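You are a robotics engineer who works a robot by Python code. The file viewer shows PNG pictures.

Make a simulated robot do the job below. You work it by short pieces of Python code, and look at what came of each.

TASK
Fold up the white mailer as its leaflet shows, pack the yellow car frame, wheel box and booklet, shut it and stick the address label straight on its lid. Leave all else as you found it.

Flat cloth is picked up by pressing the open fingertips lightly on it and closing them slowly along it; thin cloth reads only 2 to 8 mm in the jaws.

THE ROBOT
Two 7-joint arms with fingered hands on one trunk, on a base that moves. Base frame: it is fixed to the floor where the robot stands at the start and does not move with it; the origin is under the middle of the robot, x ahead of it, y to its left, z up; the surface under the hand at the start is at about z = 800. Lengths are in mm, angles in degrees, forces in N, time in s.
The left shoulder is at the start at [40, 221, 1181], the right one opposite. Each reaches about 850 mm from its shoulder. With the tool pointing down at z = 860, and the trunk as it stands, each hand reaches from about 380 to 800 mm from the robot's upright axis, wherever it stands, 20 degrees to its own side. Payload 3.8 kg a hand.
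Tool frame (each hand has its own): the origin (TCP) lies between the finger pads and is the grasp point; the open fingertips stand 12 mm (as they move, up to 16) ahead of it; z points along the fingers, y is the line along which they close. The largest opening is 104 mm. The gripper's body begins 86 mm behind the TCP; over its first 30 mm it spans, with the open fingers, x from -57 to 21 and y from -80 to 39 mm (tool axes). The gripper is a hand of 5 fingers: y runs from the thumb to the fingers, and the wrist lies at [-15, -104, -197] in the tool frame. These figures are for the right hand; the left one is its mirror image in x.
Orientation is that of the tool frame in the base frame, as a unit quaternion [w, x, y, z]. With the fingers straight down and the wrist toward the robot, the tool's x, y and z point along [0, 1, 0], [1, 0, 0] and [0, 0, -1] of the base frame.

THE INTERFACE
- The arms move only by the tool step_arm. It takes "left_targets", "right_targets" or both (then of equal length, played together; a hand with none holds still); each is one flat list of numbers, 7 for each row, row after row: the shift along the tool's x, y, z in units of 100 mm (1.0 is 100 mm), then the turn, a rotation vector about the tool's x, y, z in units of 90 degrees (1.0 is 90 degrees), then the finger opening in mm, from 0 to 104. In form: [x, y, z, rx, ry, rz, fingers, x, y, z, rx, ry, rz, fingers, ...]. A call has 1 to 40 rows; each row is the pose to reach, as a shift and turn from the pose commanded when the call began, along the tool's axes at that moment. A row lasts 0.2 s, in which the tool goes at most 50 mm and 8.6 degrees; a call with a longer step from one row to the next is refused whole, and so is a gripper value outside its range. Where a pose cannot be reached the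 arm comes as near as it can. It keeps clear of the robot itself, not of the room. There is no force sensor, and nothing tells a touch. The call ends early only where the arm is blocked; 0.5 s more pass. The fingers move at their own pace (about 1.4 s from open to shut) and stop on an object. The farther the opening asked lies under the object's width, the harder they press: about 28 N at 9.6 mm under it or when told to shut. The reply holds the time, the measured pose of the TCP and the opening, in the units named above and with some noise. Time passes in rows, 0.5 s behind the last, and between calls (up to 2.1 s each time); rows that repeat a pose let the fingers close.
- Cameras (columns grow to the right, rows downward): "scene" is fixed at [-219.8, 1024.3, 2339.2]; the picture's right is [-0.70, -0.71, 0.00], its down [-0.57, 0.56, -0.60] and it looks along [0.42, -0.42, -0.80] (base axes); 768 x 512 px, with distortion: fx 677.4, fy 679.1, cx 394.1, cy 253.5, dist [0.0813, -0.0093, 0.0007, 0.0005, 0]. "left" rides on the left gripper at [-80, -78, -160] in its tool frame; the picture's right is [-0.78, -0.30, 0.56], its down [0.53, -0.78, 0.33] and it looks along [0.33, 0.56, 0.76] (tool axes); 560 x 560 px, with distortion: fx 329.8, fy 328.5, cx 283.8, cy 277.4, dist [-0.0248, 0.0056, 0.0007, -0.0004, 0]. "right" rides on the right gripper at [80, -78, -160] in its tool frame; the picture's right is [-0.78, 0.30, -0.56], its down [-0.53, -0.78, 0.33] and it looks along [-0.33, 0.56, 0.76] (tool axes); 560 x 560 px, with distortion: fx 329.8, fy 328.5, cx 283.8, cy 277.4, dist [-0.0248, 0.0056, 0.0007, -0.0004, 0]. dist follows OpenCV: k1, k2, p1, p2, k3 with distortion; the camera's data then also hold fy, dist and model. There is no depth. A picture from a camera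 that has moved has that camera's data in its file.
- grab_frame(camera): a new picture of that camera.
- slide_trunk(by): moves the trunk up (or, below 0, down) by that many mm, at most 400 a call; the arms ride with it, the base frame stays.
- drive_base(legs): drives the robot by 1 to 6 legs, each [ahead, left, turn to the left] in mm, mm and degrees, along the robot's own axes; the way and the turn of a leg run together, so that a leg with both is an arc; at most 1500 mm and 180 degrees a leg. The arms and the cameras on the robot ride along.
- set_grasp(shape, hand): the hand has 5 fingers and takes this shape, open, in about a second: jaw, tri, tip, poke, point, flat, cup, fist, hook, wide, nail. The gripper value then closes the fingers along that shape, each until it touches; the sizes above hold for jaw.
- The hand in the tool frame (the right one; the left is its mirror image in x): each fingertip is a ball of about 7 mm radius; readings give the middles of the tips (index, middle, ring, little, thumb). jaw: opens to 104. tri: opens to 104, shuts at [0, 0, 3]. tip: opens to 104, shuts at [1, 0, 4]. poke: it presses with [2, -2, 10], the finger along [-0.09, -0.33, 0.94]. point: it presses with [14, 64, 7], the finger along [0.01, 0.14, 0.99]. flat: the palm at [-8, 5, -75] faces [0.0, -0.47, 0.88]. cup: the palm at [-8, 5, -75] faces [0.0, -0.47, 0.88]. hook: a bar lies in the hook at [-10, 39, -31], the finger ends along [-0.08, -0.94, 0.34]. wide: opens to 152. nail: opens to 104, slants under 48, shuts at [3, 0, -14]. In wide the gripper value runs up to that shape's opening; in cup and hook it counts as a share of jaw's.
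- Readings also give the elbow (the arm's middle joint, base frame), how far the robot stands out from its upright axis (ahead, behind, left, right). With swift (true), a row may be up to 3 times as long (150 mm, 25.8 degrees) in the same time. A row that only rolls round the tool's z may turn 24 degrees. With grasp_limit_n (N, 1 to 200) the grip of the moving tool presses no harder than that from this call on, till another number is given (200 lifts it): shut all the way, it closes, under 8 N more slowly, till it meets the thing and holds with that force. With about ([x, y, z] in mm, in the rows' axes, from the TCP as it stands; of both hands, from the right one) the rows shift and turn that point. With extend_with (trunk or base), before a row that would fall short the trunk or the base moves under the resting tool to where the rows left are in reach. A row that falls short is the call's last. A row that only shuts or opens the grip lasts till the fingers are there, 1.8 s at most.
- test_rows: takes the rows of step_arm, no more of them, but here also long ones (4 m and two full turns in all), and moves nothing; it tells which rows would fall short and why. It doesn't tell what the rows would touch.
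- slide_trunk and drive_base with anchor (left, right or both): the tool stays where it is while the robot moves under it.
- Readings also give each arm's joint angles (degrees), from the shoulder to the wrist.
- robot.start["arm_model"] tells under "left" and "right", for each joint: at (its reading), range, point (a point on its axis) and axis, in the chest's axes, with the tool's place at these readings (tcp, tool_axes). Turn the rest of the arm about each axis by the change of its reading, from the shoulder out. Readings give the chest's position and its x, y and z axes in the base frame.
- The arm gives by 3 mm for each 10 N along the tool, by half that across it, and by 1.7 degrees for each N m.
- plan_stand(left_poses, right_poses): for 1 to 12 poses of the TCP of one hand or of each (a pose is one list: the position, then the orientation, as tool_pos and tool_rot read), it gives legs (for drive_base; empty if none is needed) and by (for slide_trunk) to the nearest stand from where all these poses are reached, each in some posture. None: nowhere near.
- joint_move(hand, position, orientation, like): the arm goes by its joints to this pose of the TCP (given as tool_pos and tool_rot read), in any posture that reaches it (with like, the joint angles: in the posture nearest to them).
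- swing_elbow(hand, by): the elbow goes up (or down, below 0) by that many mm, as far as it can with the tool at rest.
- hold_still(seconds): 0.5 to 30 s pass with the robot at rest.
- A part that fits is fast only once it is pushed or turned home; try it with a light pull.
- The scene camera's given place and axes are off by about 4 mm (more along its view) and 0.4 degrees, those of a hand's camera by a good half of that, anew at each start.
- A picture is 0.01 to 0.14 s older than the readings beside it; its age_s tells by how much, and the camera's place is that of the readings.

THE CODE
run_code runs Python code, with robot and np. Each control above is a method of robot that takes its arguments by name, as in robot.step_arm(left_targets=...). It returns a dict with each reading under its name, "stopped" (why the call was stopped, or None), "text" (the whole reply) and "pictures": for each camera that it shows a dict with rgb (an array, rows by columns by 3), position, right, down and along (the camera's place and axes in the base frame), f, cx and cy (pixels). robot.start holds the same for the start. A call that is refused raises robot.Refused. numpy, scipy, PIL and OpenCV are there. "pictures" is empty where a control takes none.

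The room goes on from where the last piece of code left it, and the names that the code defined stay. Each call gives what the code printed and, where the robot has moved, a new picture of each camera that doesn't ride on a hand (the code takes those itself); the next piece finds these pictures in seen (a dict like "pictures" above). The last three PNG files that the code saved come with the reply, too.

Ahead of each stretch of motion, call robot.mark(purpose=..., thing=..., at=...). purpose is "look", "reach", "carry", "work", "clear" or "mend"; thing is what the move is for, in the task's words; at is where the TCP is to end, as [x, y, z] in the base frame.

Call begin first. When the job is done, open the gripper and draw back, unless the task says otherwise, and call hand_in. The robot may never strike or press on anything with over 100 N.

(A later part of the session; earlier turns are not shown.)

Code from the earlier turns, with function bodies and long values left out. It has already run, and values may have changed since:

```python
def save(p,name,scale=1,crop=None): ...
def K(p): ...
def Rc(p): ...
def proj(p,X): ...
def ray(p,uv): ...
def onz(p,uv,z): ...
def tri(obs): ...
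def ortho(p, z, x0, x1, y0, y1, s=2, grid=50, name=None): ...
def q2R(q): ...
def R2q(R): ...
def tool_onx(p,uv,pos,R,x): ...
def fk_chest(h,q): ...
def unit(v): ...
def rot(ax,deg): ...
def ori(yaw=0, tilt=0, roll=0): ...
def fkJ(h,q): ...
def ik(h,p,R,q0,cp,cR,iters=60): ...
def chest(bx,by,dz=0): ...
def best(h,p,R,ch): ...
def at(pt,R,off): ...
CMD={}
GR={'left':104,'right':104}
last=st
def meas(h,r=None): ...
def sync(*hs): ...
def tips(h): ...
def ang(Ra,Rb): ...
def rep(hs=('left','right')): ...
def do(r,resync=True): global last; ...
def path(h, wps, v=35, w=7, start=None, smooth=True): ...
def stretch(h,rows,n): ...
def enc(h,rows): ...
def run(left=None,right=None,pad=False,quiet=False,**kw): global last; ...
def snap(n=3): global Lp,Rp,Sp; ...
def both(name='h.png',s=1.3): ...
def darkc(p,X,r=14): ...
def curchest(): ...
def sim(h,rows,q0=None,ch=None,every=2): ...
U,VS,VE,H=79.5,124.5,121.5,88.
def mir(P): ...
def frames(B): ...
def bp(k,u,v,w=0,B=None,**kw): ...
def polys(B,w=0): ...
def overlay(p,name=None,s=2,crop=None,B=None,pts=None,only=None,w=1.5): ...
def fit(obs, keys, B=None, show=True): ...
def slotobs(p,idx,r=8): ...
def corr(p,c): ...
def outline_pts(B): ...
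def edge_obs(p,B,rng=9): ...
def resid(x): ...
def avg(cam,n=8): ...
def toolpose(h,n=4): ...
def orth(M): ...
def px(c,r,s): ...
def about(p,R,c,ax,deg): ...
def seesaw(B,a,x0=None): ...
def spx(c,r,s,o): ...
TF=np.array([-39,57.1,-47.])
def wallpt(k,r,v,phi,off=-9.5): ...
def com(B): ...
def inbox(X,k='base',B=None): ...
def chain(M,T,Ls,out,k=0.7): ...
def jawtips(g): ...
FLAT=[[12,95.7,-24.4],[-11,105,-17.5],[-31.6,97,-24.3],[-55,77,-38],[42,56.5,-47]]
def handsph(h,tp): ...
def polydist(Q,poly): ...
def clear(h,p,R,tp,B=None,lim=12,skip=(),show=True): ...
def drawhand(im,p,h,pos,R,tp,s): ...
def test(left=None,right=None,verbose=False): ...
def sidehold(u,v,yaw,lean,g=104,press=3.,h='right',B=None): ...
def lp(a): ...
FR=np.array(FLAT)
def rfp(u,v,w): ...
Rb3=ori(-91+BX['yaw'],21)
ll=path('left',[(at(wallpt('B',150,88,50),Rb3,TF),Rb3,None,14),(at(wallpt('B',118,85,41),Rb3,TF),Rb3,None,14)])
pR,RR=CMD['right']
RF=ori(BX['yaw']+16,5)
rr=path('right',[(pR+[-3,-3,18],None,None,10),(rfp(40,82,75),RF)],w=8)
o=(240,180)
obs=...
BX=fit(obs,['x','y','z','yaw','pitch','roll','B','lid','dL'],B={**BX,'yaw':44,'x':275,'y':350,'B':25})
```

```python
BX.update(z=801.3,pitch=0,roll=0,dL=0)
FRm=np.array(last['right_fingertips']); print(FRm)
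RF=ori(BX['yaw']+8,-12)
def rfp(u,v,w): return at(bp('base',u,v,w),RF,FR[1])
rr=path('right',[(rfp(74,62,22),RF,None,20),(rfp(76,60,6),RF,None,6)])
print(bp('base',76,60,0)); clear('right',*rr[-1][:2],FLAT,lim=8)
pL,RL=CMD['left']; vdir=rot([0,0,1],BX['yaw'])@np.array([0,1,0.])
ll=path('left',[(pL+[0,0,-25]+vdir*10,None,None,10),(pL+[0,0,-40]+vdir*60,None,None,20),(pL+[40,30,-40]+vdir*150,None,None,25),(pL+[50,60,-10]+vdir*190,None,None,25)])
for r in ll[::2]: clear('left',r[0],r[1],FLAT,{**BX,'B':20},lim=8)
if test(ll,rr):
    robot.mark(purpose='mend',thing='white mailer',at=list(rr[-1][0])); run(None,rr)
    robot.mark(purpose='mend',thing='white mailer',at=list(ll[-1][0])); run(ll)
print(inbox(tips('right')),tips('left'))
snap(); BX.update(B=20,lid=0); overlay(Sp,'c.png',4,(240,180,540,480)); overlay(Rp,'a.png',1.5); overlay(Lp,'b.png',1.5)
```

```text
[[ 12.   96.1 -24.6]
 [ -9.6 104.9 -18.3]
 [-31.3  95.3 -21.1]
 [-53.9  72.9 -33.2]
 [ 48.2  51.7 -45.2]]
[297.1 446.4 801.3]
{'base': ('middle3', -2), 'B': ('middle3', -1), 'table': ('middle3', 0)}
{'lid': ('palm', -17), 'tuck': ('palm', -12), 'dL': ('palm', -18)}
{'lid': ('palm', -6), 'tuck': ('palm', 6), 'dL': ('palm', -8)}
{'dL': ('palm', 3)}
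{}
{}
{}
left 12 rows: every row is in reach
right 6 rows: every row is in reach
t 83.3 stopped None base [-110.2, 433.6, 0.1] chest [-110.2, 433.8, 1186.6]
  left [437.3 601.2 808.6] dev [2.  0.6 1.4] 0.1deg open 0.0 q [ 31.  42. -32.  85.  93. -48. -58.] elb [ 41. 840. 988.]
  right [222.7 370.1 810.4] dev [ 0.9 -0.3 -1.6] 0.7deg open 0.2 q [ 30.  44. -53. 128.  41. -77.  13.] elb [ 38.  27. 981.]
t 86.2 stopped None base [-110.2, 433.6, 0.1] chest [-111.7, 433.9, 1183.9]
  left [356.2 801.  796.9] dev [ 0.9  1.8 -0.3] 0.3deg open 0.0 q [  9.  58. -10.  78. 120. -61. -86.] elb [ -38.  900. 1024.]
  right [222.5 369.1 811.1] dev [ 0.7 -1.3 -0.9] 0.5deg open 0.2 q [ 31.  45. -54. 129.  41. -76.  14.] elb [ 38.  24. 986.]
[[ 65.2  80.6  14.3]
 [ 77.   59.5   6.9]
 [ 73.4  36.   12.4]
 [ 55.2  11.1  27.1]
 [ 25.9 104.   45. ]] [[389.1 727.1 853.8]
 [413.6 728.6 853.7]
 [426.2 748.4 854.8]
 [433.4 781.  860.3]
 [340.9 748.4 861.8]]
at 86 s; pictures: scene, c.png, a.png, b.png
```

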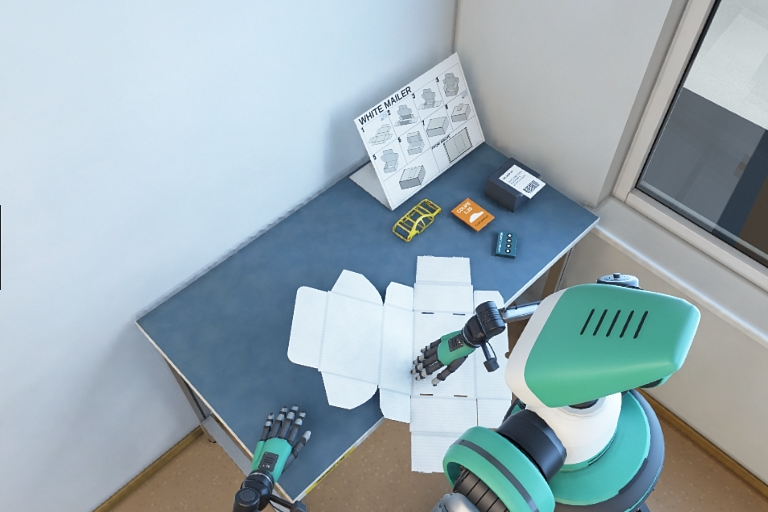

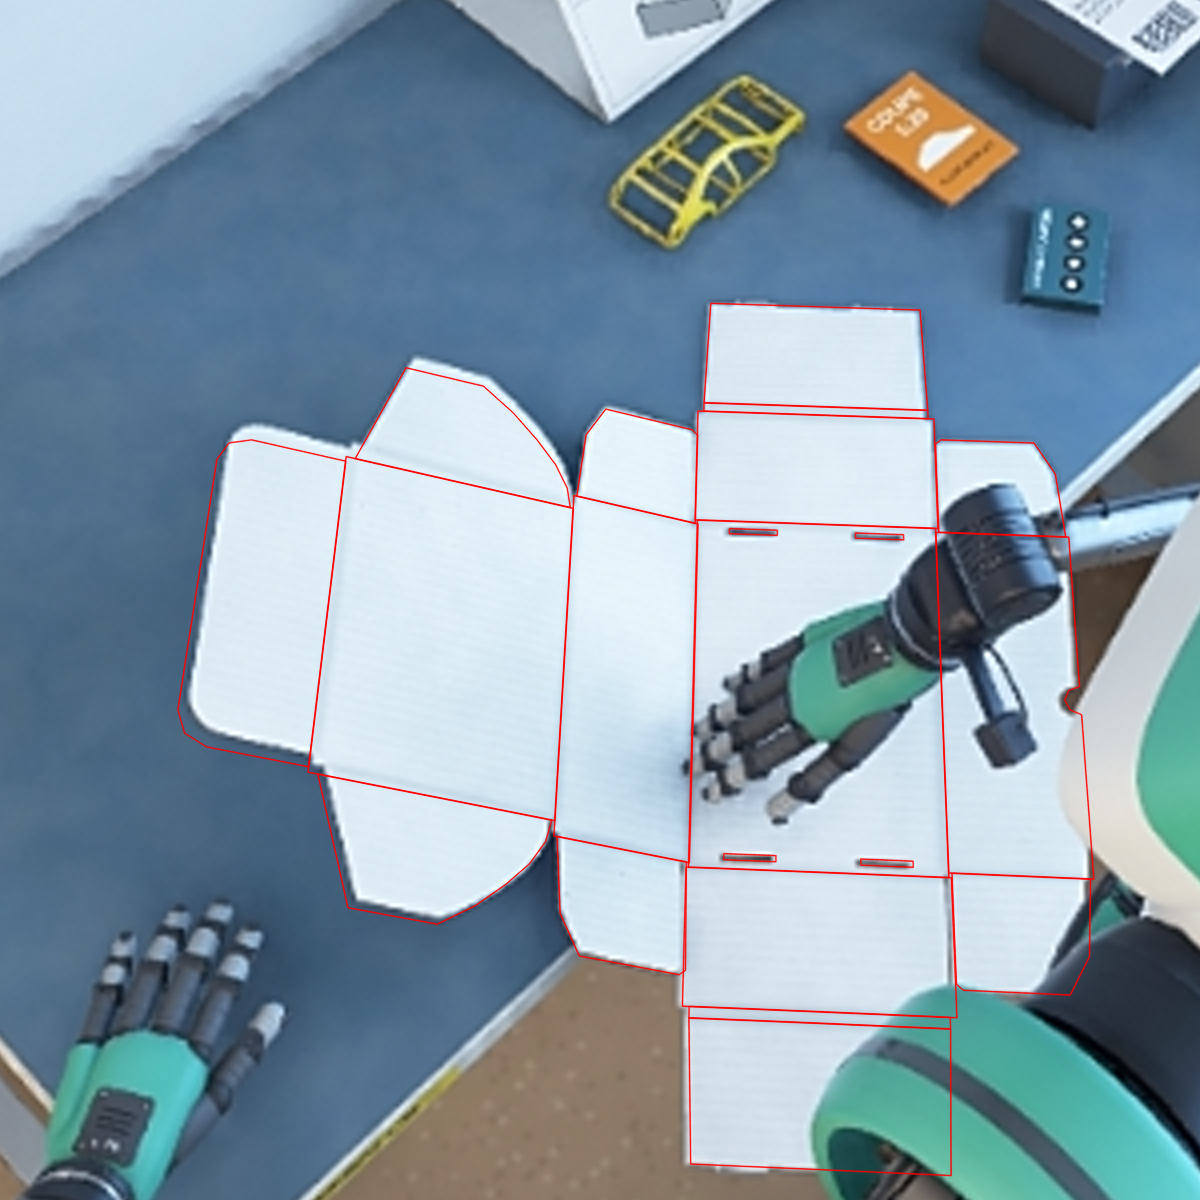

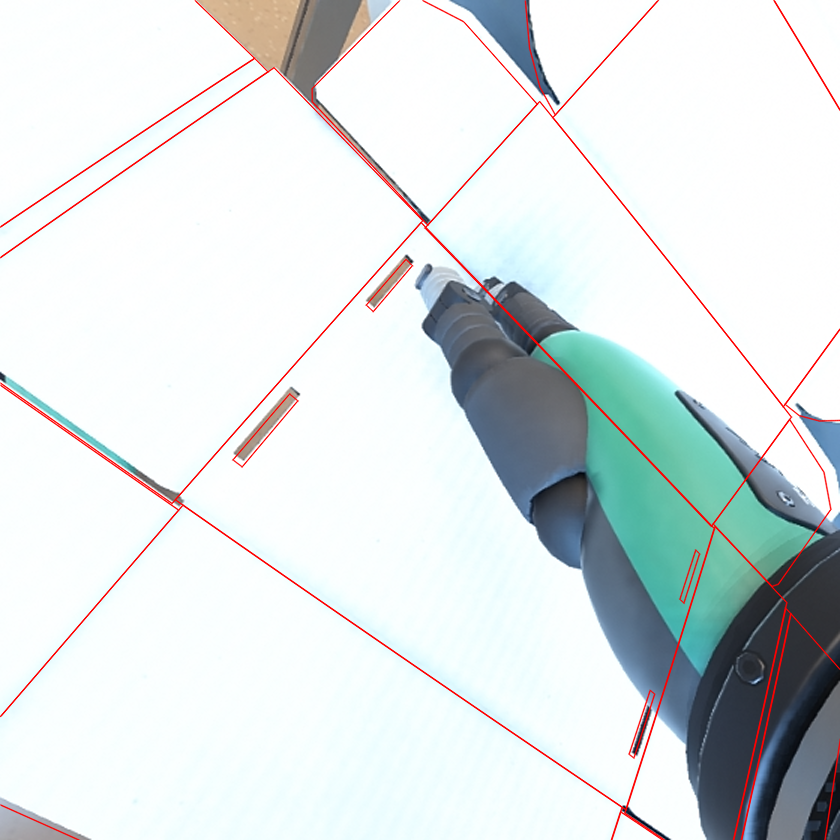

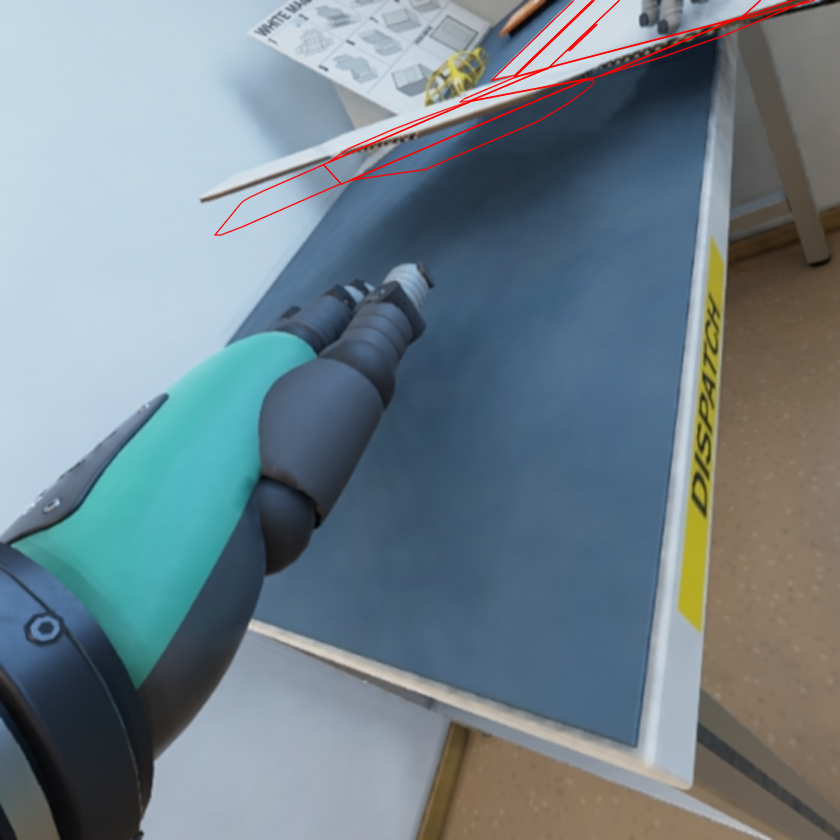

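```python
BX.update(B=22.5)
def turned(B,c,deg):
    p,_=about([B['x'],B['y'],0],np.eye(3),[c[0],c[1],0],[0,0,1],deg); return {**B,'x':p[0],'y':p[1],'yaw':B['yaw']+deg}
def pushpose(B,u,v,w):
    R=ori(B['yaw']*0.75+18,-12); return at(bp('base',u,v,w,B=B),R,FR[1]),R
wp=[pushpose(BX,76,80,17)+(None,15),pushpose(BX,88,105,16)+(None,15)]+[pushpose(turned(BX,(417,320),-a),96,105,15.5)+(None,14) for a in (2,8,14,20)]
rr=path('right',wp)
robot.mark(purpose='mend',thing='white mailer',at=list(rr[-1][0]))
if test(None,rr): run(None,rr)
BX=turned(BX,(417,320),-20)
snap(); overlay(Sp,'c.png',4,(240,180,540,480)); overlay(Rp,'a.png',1.5)
```

```text
right 10 rows: every row is in reach
t 88.6 stopped None base [-110.2, 433.6, 0.1] chest [-111.2, 434.4, 1183.9]
  left [356.7 801.2 796.4] dev [ 1.4  2.  -0.8] 0.1deg open 0.0 q [  9.  58. -10.  78. 119. -61. -86.] elb [ -38.  900. 1024.]
  right [255.5 476.7 821.4] dev [ 0.4  0.3 -0.1] 0.8deg open 0.2 q [ 37.  20. -60. 114.  26. -89.  32.] elb [ 90. 137. 944.]
at 89 s; pictures: scene, c.png, a.png
```

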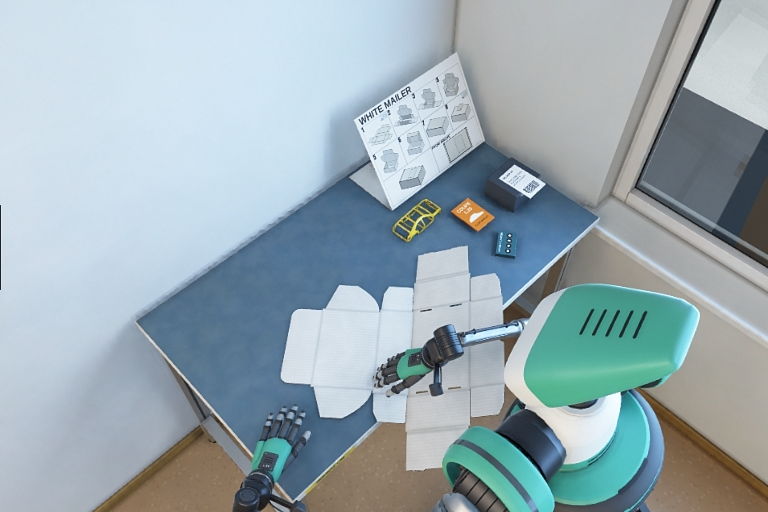

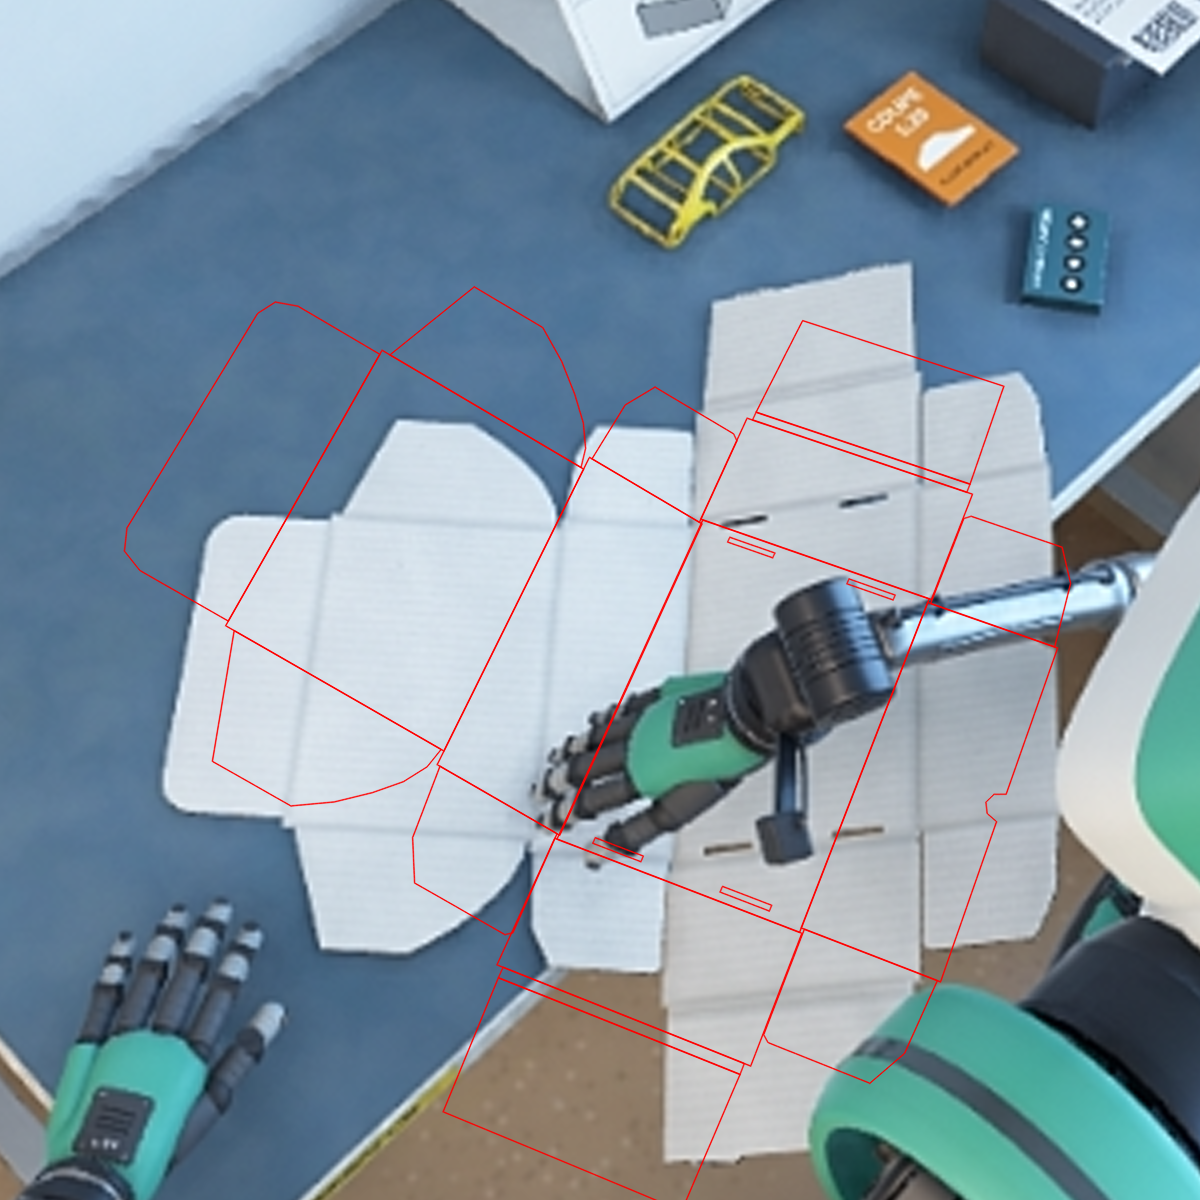

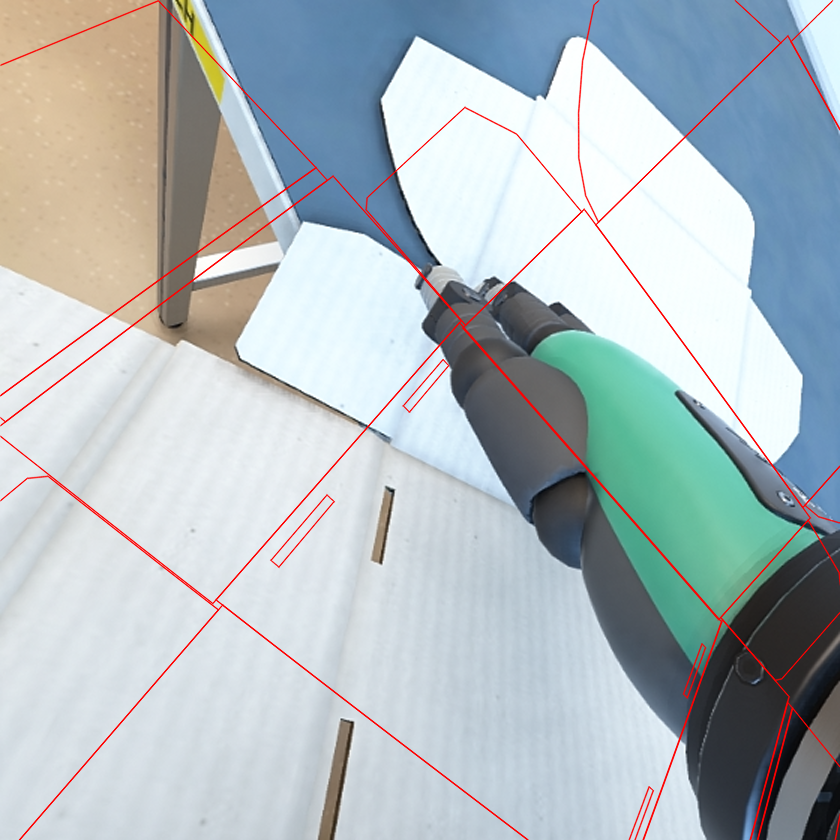

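```python
o=(240,180)
obs=[(Sp,'base',(42,116.7,1.4),spx(728,849,4,o)),(Sp,'base',(-42,116.7,1.4),spx(858,832,4,o)),(Sp,'base',(42,-116.7,1.4),spx(743,522,4,o)),(Sp,'base',(-42,-116.7,1.4),spx(864,500,4,o)),
(Sp,'iR',(74,-305),spx(712,301,4,o)),(Sp,'iR',(-74,-305),spx(912,262,4,o)),(Sp,'iL',(74,305),spx(665,1161,4,o)),
(Sp,'dR',(U+H+122,-190.5),spx(397,420,4,o)),(Sp,'dL',(U+H+122,190.5),spx(321,950,4,o)),(Sp,'dL',(U+H+68,190.5),spx(410,953,4,o)),(Sp,'eBR',(U+69,-195.5),spx(597,426,4,o)),(Sp,'eBL',(U+69,195.5),spx(552,968,4,o)),
(Sp,'lid',(U+H+155,111.5),spx(283,827,4,o)),(Sp,'lid',(U+H+155,-111.5),spx(331,514,4,o)),(Rp,'base',(42,116.7,1.4),px(383,525,1.5)),
(Rp,'eBL',(U+69,195.5,1.4),px(303,221,1.5)),(Rp,'eBL',(U+6,195.5,1.4),px(237,346,1.5)),(Rp,'dL',(U+H+122,190.5,1.4),px(416,37,1.5)),(Rp,'dL',(U+H+68,190.5,1.4),px(381,101,1.5))]
BX=fit(obs,['x','y','z','yaw','pitch','roll','B','lid'],B={**BX,'yaw':44,'x':285,'y':352,'z':830,'pitch':22}); print(com(BX),inbox(tips('right'),'B'))
ortho(Sp,802.6,230,620,250,680,2.5,grid=20,name='a.png')
for s in (1,-1): print(bp('lid',171.5,s*146,0))
```

```text
{'x': 290.1, 'y': 361.2, 'z': 833.1, 'yaw': 41.5, 'pitch': 22.0, 'roll': -0.3, 'B': 22.1, 'lid': -1.7} res [ 0.1 -0.4  0.5  0.3  0.1 -0.5  0.1  0.3 -0.  -0.1  0.3  0.4 -0.5  0.4 -1.3  0.6 -1.1  0.1 -1.   0.4 -0.1 -0.3 -0.7  0.1 -0.4 -0.3 -0.5  1.1  1.2  0.1 -0.
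  0.2 -2.1  0.4  0.8  0.3  0.8  0.3]
(np.float64(0.2314625), array([350.9, 415.1, 825.6])) [[156.5 111.2  21.8]
 [162.2  87.1  15. ]
 [153.6  66.   19.6]
 [130.2  46.1  34.5]
 [124.5 143.2  53.1]]
[317.2 580.3 802.7]
[511.1 361.9 804. ]
at 89 s; pictures: a.png
```

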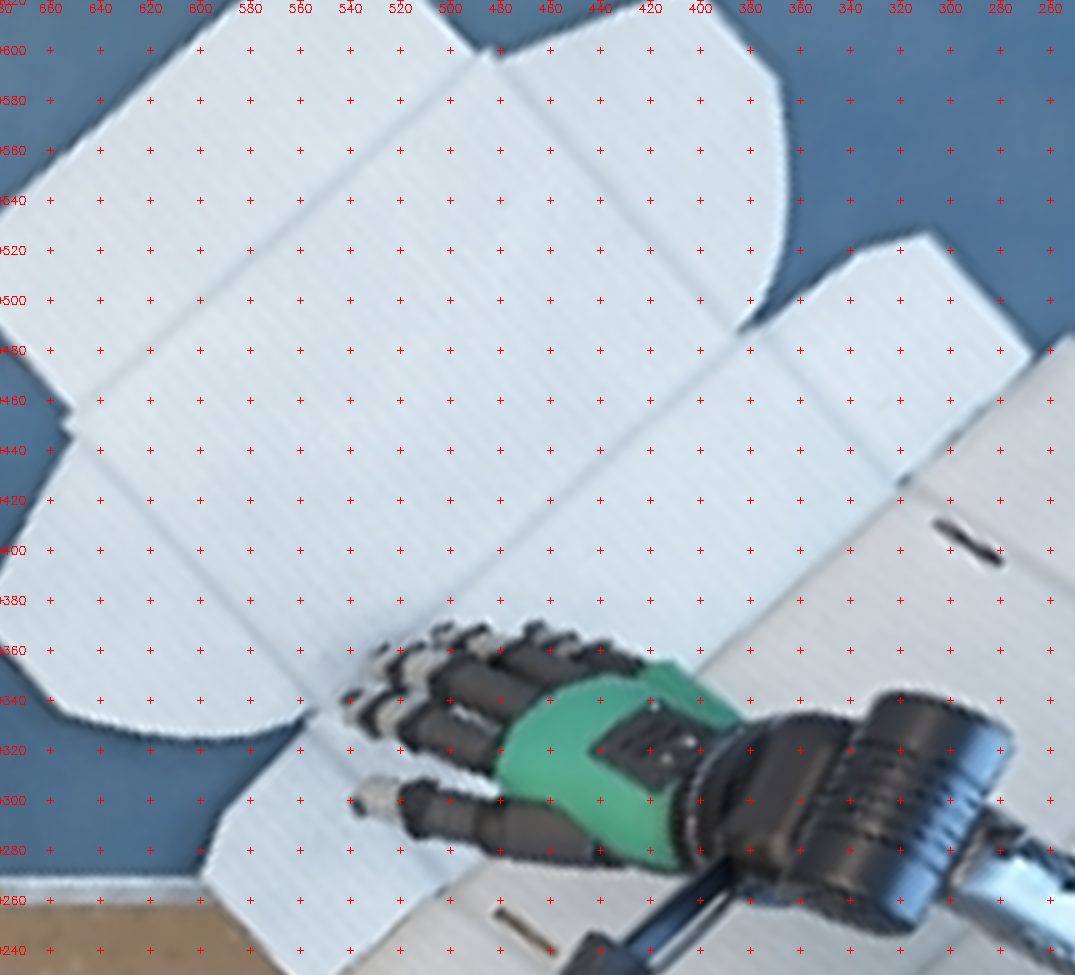

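```python
FL=FR*[-1,1,1]
RLn=ori(-10,-22);RRn=ori(22,-22)
nL=np.array([318.5,578.5]);nR=np.array([509,363.]);e=unit(nL-nR)
def P3(xy,z): return np.array([xy[0],xy[1],z])
ll=path('left',[(at([335,640,865],ori(-35,-5),FL[1]),ori(-35,-5)),(at(P3(nL+e*3,822),RLn,FL[1]),RLn),(at(P3(nL+e*2,804),RLn,FL[1]),RLn,None,6),(at(P3(nL-e*3,803.8),RLn,FL[1]),RLn,None,3)])
rr=path('right',[(CMD['right'][0]+[10,-10,18],None,None,15),(at(P3(nR-e*3,828),RRn,FR[1]),RRn),(at(P3(nR-e*2,804),RRn,FR[1]),RRn,None,6),(at(P3(nR+e*3,803.8),RRn,FR[1]),RRn,None,3)])
for r in ll[::2]: clear('left',r[0],r[1],FLAT,lim=5)
for r in rr[::2]: clear('right',r[0],r[1],FLAT,lim=5)
robot.mark(purpose='mend',thing='white mailer',at=list(rr[-1][0]))
if test(ll,rr): run(ll,rr)
print(tips('left')[1],tips('right')[1])
snap(); ortho(Sp,802.6,230,620,250,680,2.5,grid=20,name='a.png'); both()
```

```text
{}
{}
{}
{}
{}
{'eBL': ('middle3', 3), 'table': ('middle3', 5)}
{'eBL': ('middle3', -1), 'dL': ('middle3', 1), 'table': ('middle3', -3)}
{}
{}
{}
{}
{}
{'B': ('index3', 4), 'eBR': ('middle3', -1), 'dR': ('middle3', 3), 'table': ('middle3', -1)}
{'B': ('index3', 3), 'lid': ('index3', 3), 'eBR': ('middle3', -2), 'dR': ('middle3', 0), 'table': ('middle3', -3)}
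left 14 rows: every row is in reach
right 13 rows: every row is in reach
t 91.8 stopped None base [-110.3, 433.6, 0.1] chest [-111.8, 433.9, 1183.8]
  left [217.6 586.3 825.9] dev [ 1.4  2.8 -1. ] 0.9deg open 0.0 q [-58. 133.  36. 133.  59. -50.  84.] elb [ 129.  856. 1251.]
  right [407.9 335.1 827.2] dev [ 1.4 -1.4  0.3] 0.3deg open 0.2 q [ 49.  23. -45.  87.  40. -89.  18.] elb [132. 114. 992.]
[324.2 578.9 806.6] [511.1 364.7 805.8]
at 92 s; pictures: scene, a.png, h.png
```

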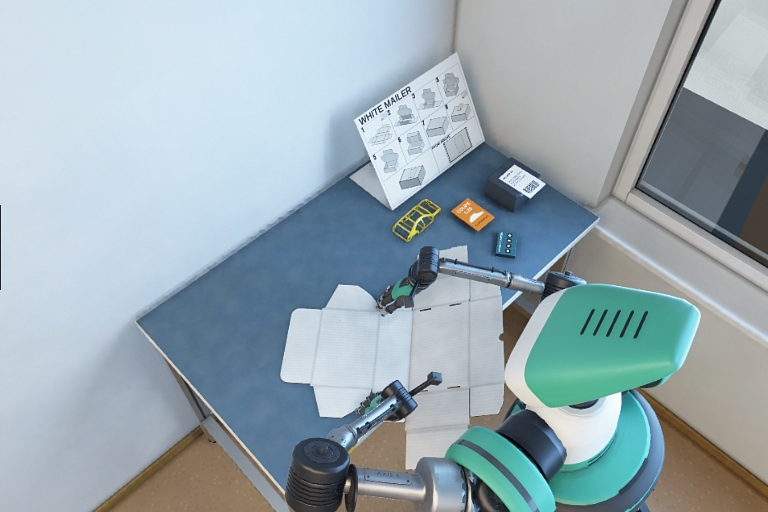

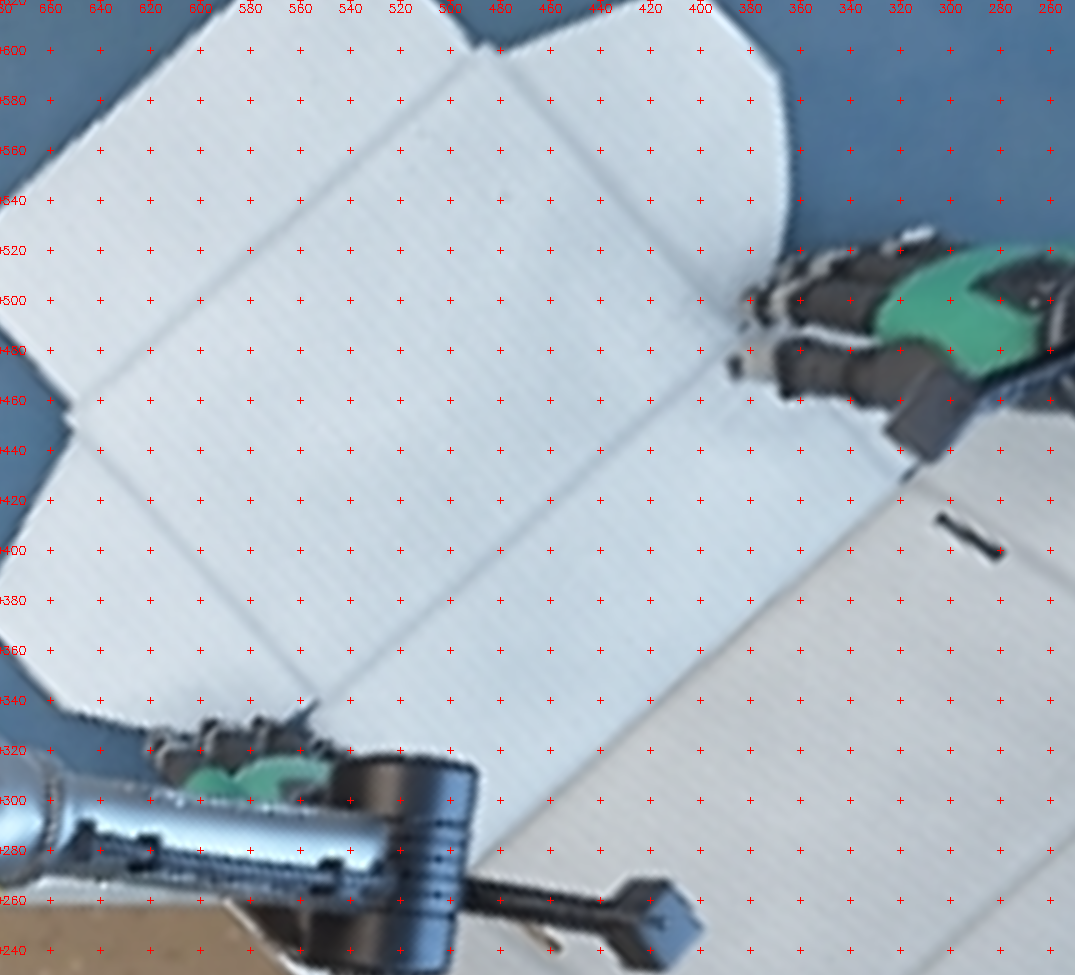

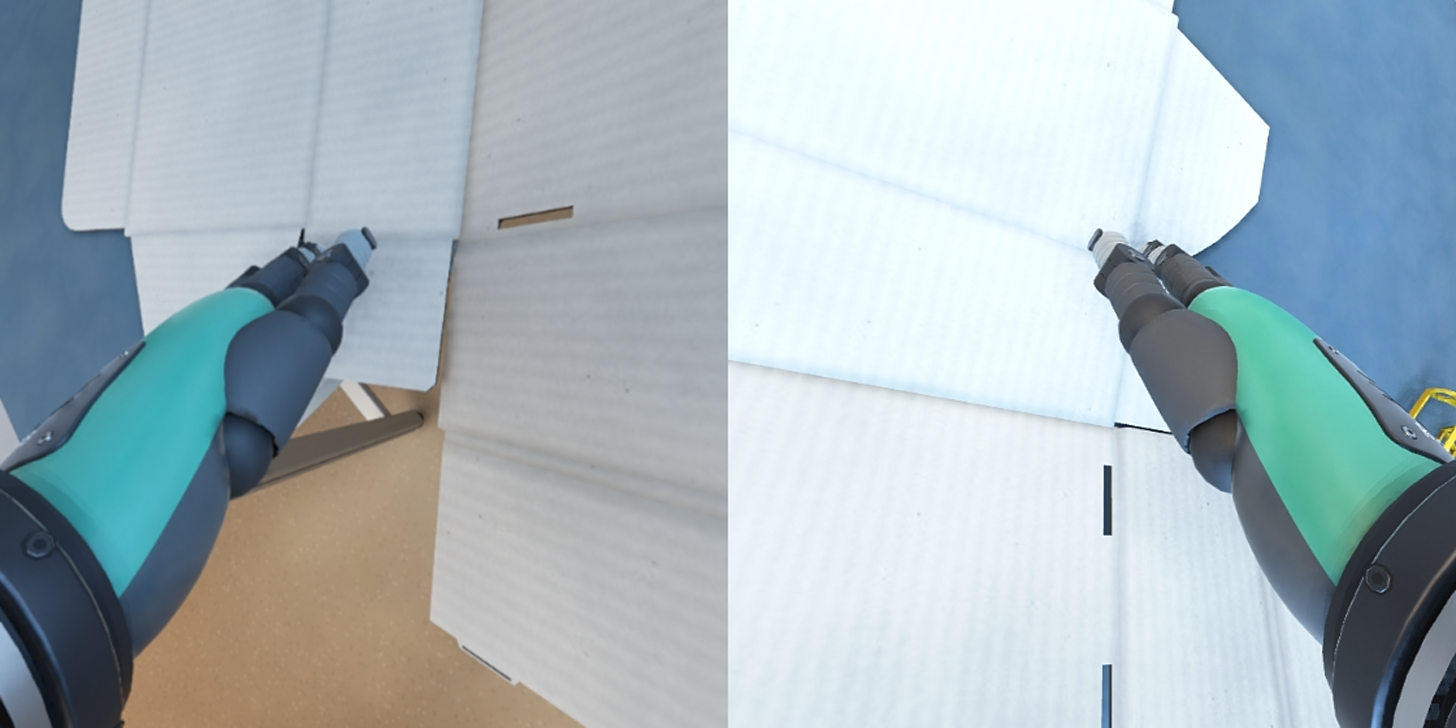

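```python
m0=(nL+nR)/2; m1=np.array([486,448.7]); 
def steer(t,h):
    p,R=CMD[h]; tip=p+R@(FL[1] if h=='left' else FR[1]); M=rot([0,0,1],-21.5*t)
    q=P3(m0+(m1-m0)*t,0)+M@(tip-P3(m0,0))+[0,0,-1.5]
    return (at(q,R,FL[1] if h=='left' else FR[1]),R,104)
ts=np.r_[0,0.04,np.linspace(.12,.96,10),1]
ll=[steer(t,'left') for t in ts];rr=[steer(t,'right') for t in ts]
if test(ll,rr): run(ll,rr)
print(tips('left')[1],tips('right')[1])
BX.update(yaw=20,x=399.7-73.7*np.cos(np.radians(20)),y=417.2-73.7*np.sin(np.radians(20)),z=831.3,roll=0,lid=0)
snap(); overlay(Sp,'c.png',4,(240,180,540,480)); overlay(Rp,'a.png',1.5); overlay(Lp,'b.png',1.5)
```

```text
left 13 rows: every row is in reach
right 13 rows: every row is in reach
t 94.9 stopped None base [-110.2, 433.6, 0.1] chest [-111.6, 433.5, 1185.3]
  left [336.2 589.  825.2] dev [ 2.5  0.7 -0.2] 0.4deg open 0.0 q [-62. 142.  41. 108.  80. -43.  62.] elb [ 162.  820. 1250.]
  right [433.8 290.3 824.3] dev [ 0.2  2.7 -1.1] 1.6deg open 0.2 q [ 50.  26. -42.  82.  43. -86.  10.] elb [132. 101. 998.]
[445.1 581.2 806.7] [534.1 323.6 803.7]
at 95 s; pictures: scene, c.png, a.png, b.png
```

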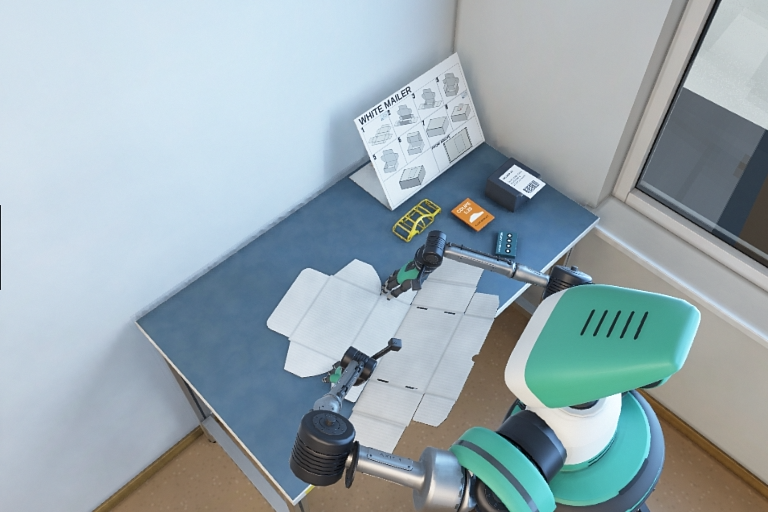

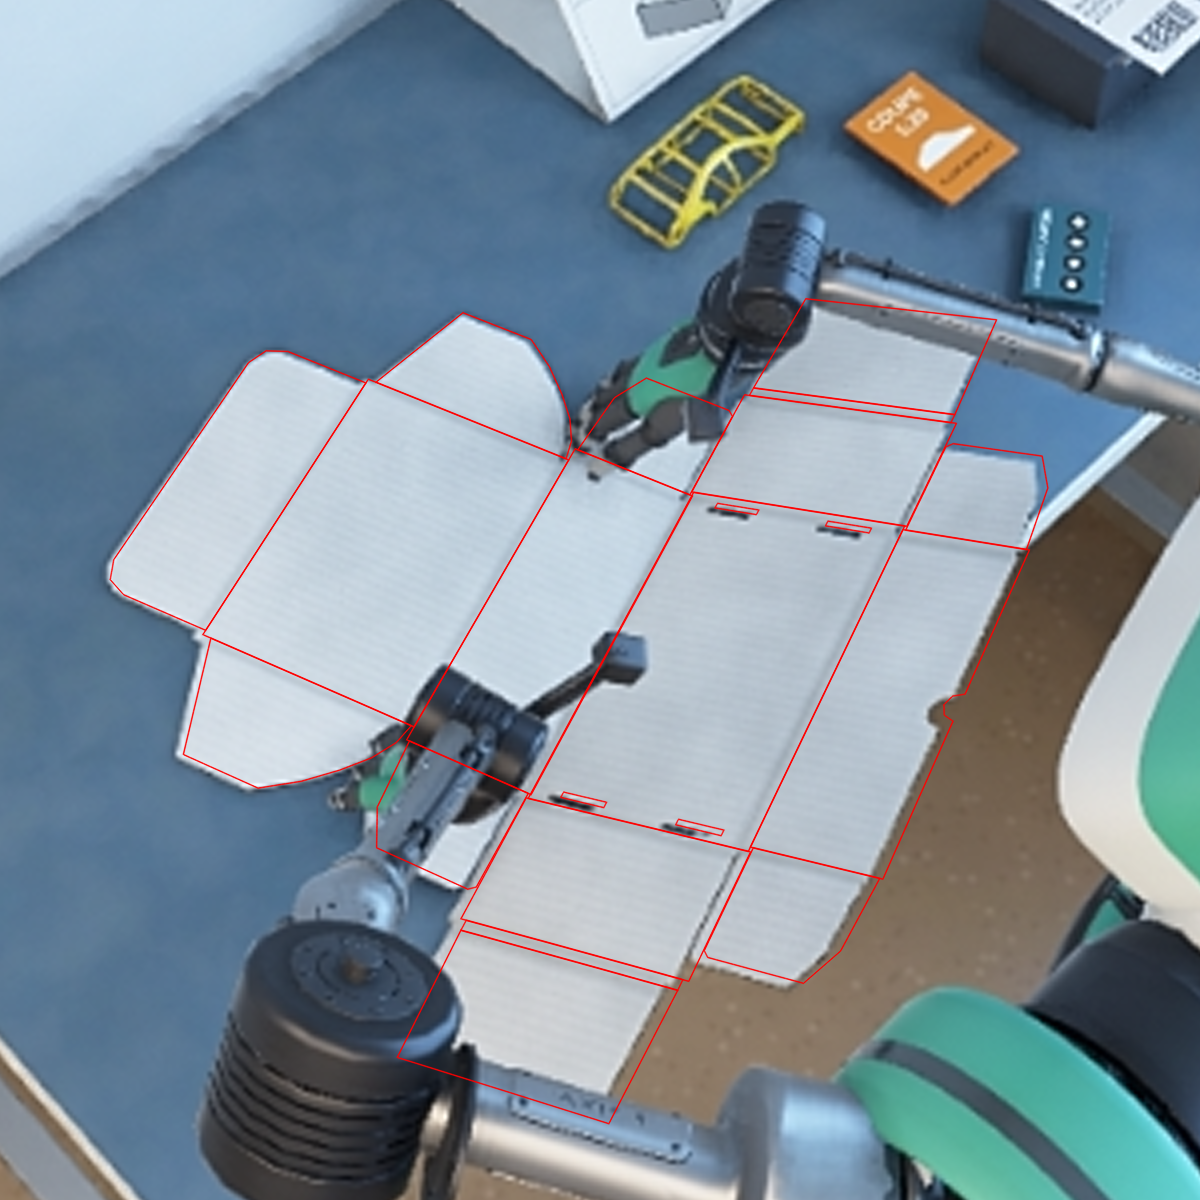

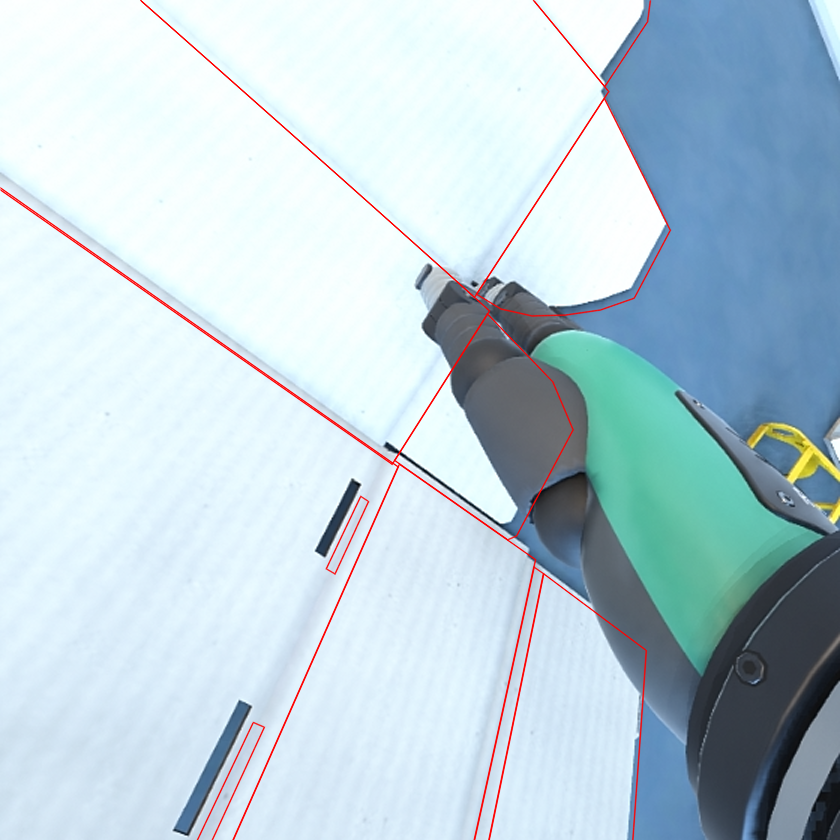

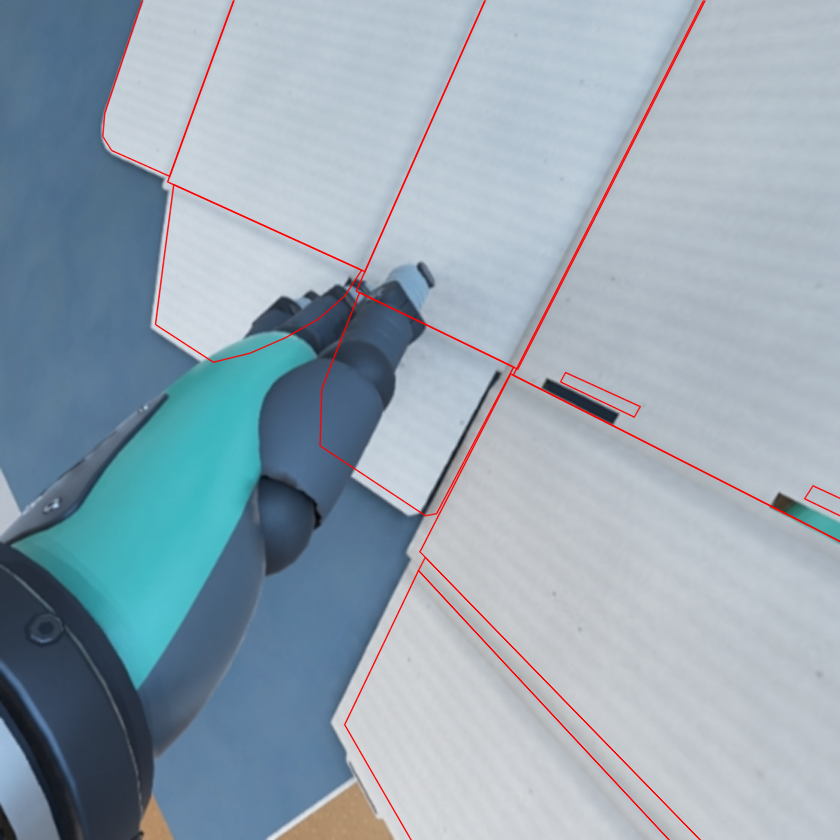

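```python
o=(240,180)
obs=[(Sp,'base',(42,116.7,1.4),spx(572,803,4,o)),(Sp,'base',(42,-116.7,1.4),spx(729,513,4,o)),(Sp,'base',(-42,-116.7,1.4),spx(839,532,4,o)),
(Sp,'dR',(U+H+122,-190.5),spx(460,313,4,o)),(Sp,'dL',(U+H+122,190.5),spx(176,754,4,o)),(Rp,'base',(42,-116.7,1.4),px(338,518,1.5)),(Rp,'base',(-42,-116.7,1.4),px(212,768,1.5)),(Lp,'base',(42,116.7,1.4),px(581,401,1.5)),(Lp,'iL',(74,305,1.4),px(331,722,1.5)),(Lp,'dL',(U+H+122,190.5,1.4),px(151,327,1.5))]
BX=fit(obs,['x','y','z','yaw','pitch'],B={**BX,'B':22})
BTip=dict(BX); cr=bp('base',U,0); ud=rot([0,0,1],BX['yaw'])@np.array([1,0,0.]); vd=np.cross([0,0,1],ud)
BX.update(x=cr[0]-U*ud[0],y=cr[1]-U*ud[1],z=801.3,pitch=0,B=22); print(cr,BX['x'],BX['y'])
RF=ori(BX['yaw']+12,15)
def rfp(u,v,w): return at(bp('base',u,v,w),RF,FR[1])
rr=path('right',[(CMD['right'][0]+[0,0,25],None,None,12),(at(bp('base',70,20,75),ori(28,-8),FR[1]),ori(28,-8)),(rfp(66,80,62),ori(BX['yaw']+12,2))])
rr=path('right',[(CMD['right'][0]+[0,0,25],None,None,12),(at(bp('base',66,82,50),ori(BX['yaw']+12,-2),FR[1]),ori(BX['yaw']+12,-2))])
for r in rr[::2]: clear('right',r[0],r[1],FLAT,BTip,lim=8)
ll=path('left',[(CMD['left'][0]+[0,0,25],None,None,12),(CMD['left'][0]+[-15,70,60],ori(-25,-10))])
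rr2=path('right',[(rfp(70,84,20),RF),(rfp(73,84,1),RF)],start=rr[-1][:2])
Rb3=ori(-90+BX['yaw'],21)
pW=at(wallpt('B',125,265,22,-32),Rb3,TF); print(best('left',pW,Rb3,curchest())[:3],pW); clear('left',pW,Rb3,FLAT)
for a in (120,135,145): clear('right',rfp(79.5-8.4/np.tan(np.radians(90-a/2)),84,8.4),RF,FLAT,{**BX,'B':a,'lid':5},lim=10)
test(ll,rr+rr2)
```

```text
{'x': 331.2, 'y': 398.9, 'z': 830.1, 'yaw': 19.4, 'pitch': 22.0} res [ 0.2  0.6  0.3  0.6  0.6  0.6 -0.2  1.1 -0.5  0.8 -0.3  2.   1.2 -0.4 -1.3  0.9  0.2  0.4 -0.3 -0.6]
[400.7 423.4 800.4] 325.7247058480576 397.02027506750784
{'eBR': ('middle3', 7), 'table': ('middle3', 7)}
{}
{}
{}
{}
(array([ 61.2,  32.9, -57.6,  16.4, -49.9,  78.4,  68.4]), np.float64(4.229364979512439), np.float64(14.387770606570914)) [458.1 763.2 754.1]
{'table': ('middle3', 1)}
{'base': ('middle3', 0), 'B': ('middle3', 0), 'table': ('middle3', 3)}
{'base': ('middle3', 0), 'B': ('ring2', 0), 'table': ('middle3', 3)}
{'base': ('middle3', 0), 'B': ('ring2', -4), 'lid': ('little1', -1), 'tuck': ('wrist', -13), 'table': ('middle3', 3)}
left 5 rows: every row is in reach
right 12 rows: every row is in reach
at 95 s; pictures: scene
```

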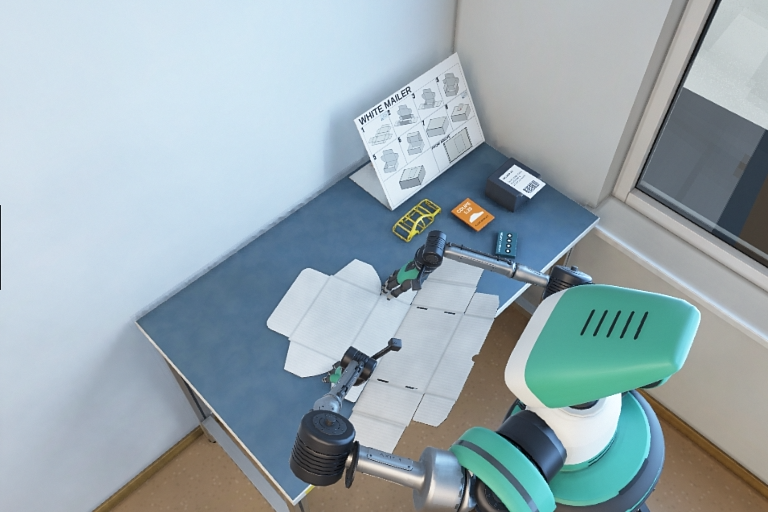

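```python
robot.mark(purpose='reach',thing='white mailer: back wall',at=list(rr2[-1][0]))
run(ll,rr)
Rw=ori(-50,12); pW=at(bp('base',U+150,235,80),Rw,FL[1])
do(robot.joint_move(hand='left',position=[float(x) for x in pW],orientation=R2q(Rw),like=[35,45,-30,80,95,-60,-60]),False); CMD['left']=(pW,Rw); rep()
sync('right')
rr2=path('right',[(rfp(68,84,22),RF,None,12),(rfp(71,84,9),RF,None,6),(rfp(73,84,1),RF,None,4)],w=4)
if test(None,rr2): run(None,rr2)
print(inbox(tips('right')))
snap(); overlay(Sp,'c.png',4,(240,180,540,480)); overlay(Rp,'a.png',1.5); overlay(Lp,'b.png',1.5)
```

```text
t 97.2 stopped None base [-110.3, 433.6, 0.1] chest [-111.6, 433.9, 1183.8]
  left [321.  660.8 886.9] dev [2.3 2.5 1.5] 0.4deg open 0.0 q [-45. 117.  31. 123.  74. -38.  38.] elb [  55.  910. 1254.]
  right [266.  451.5 838.6] dev [1.1 0.8 1.1] 0.4deg open 0.2 q [ 31.  27. -56. 124.  18. -82.  35.] elb [ 60. 101. 942.]
t 99.8 stopped None base [-110.2, 433.6, 0.1] chest [-111.9, 433.9, 1186.3]
  left [392.3 763.4 841.5] dev [ 0.2 -0.3 -0.9] 0.2deg open 0.0 q [ 18.  61. -18.  91. 100. -53. -55.] elb [ -12.  905. 1040.]
  right [265.7 452.7 837.3] dev [ 0.8  2.  -0.2] 0.4deg open 0.2 q [ 31.  28. -56. 124.  19. -82.  35.] elb [ 60. 103. 947.]
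right 10 rows: every row is in reach
t 102.3 stopped None base [-110.3, 433.6, 0.1] chest [-112.2, 433.6, 1186.3]
  left [392.2 763.3 841.8] dev [ 0.1 -0.4 -0.6] 0.2deg open 0.0 q [ 18.  61. -18.  91. 100. -53. -55.] elb [ -12.  905. 1040.]
  right [278.1 456.8 759.1] dev [-0.2 -2.6  0.9] 0.9deg open 0.2 q [ 17.  33. -60. 117.  -7. -50.  44.] elb [ -2.  74. 930.]
[[ 56.5 101.9   8.2]
 [ 72.4  81.5   7.6]
 [ 68.1  58.    7. ]
 [ 46.6  31.7   9.1]
 [  5.6 120.4  18.4]]
at 102 s; pictures: scene, c.png, a.png, b.png
```

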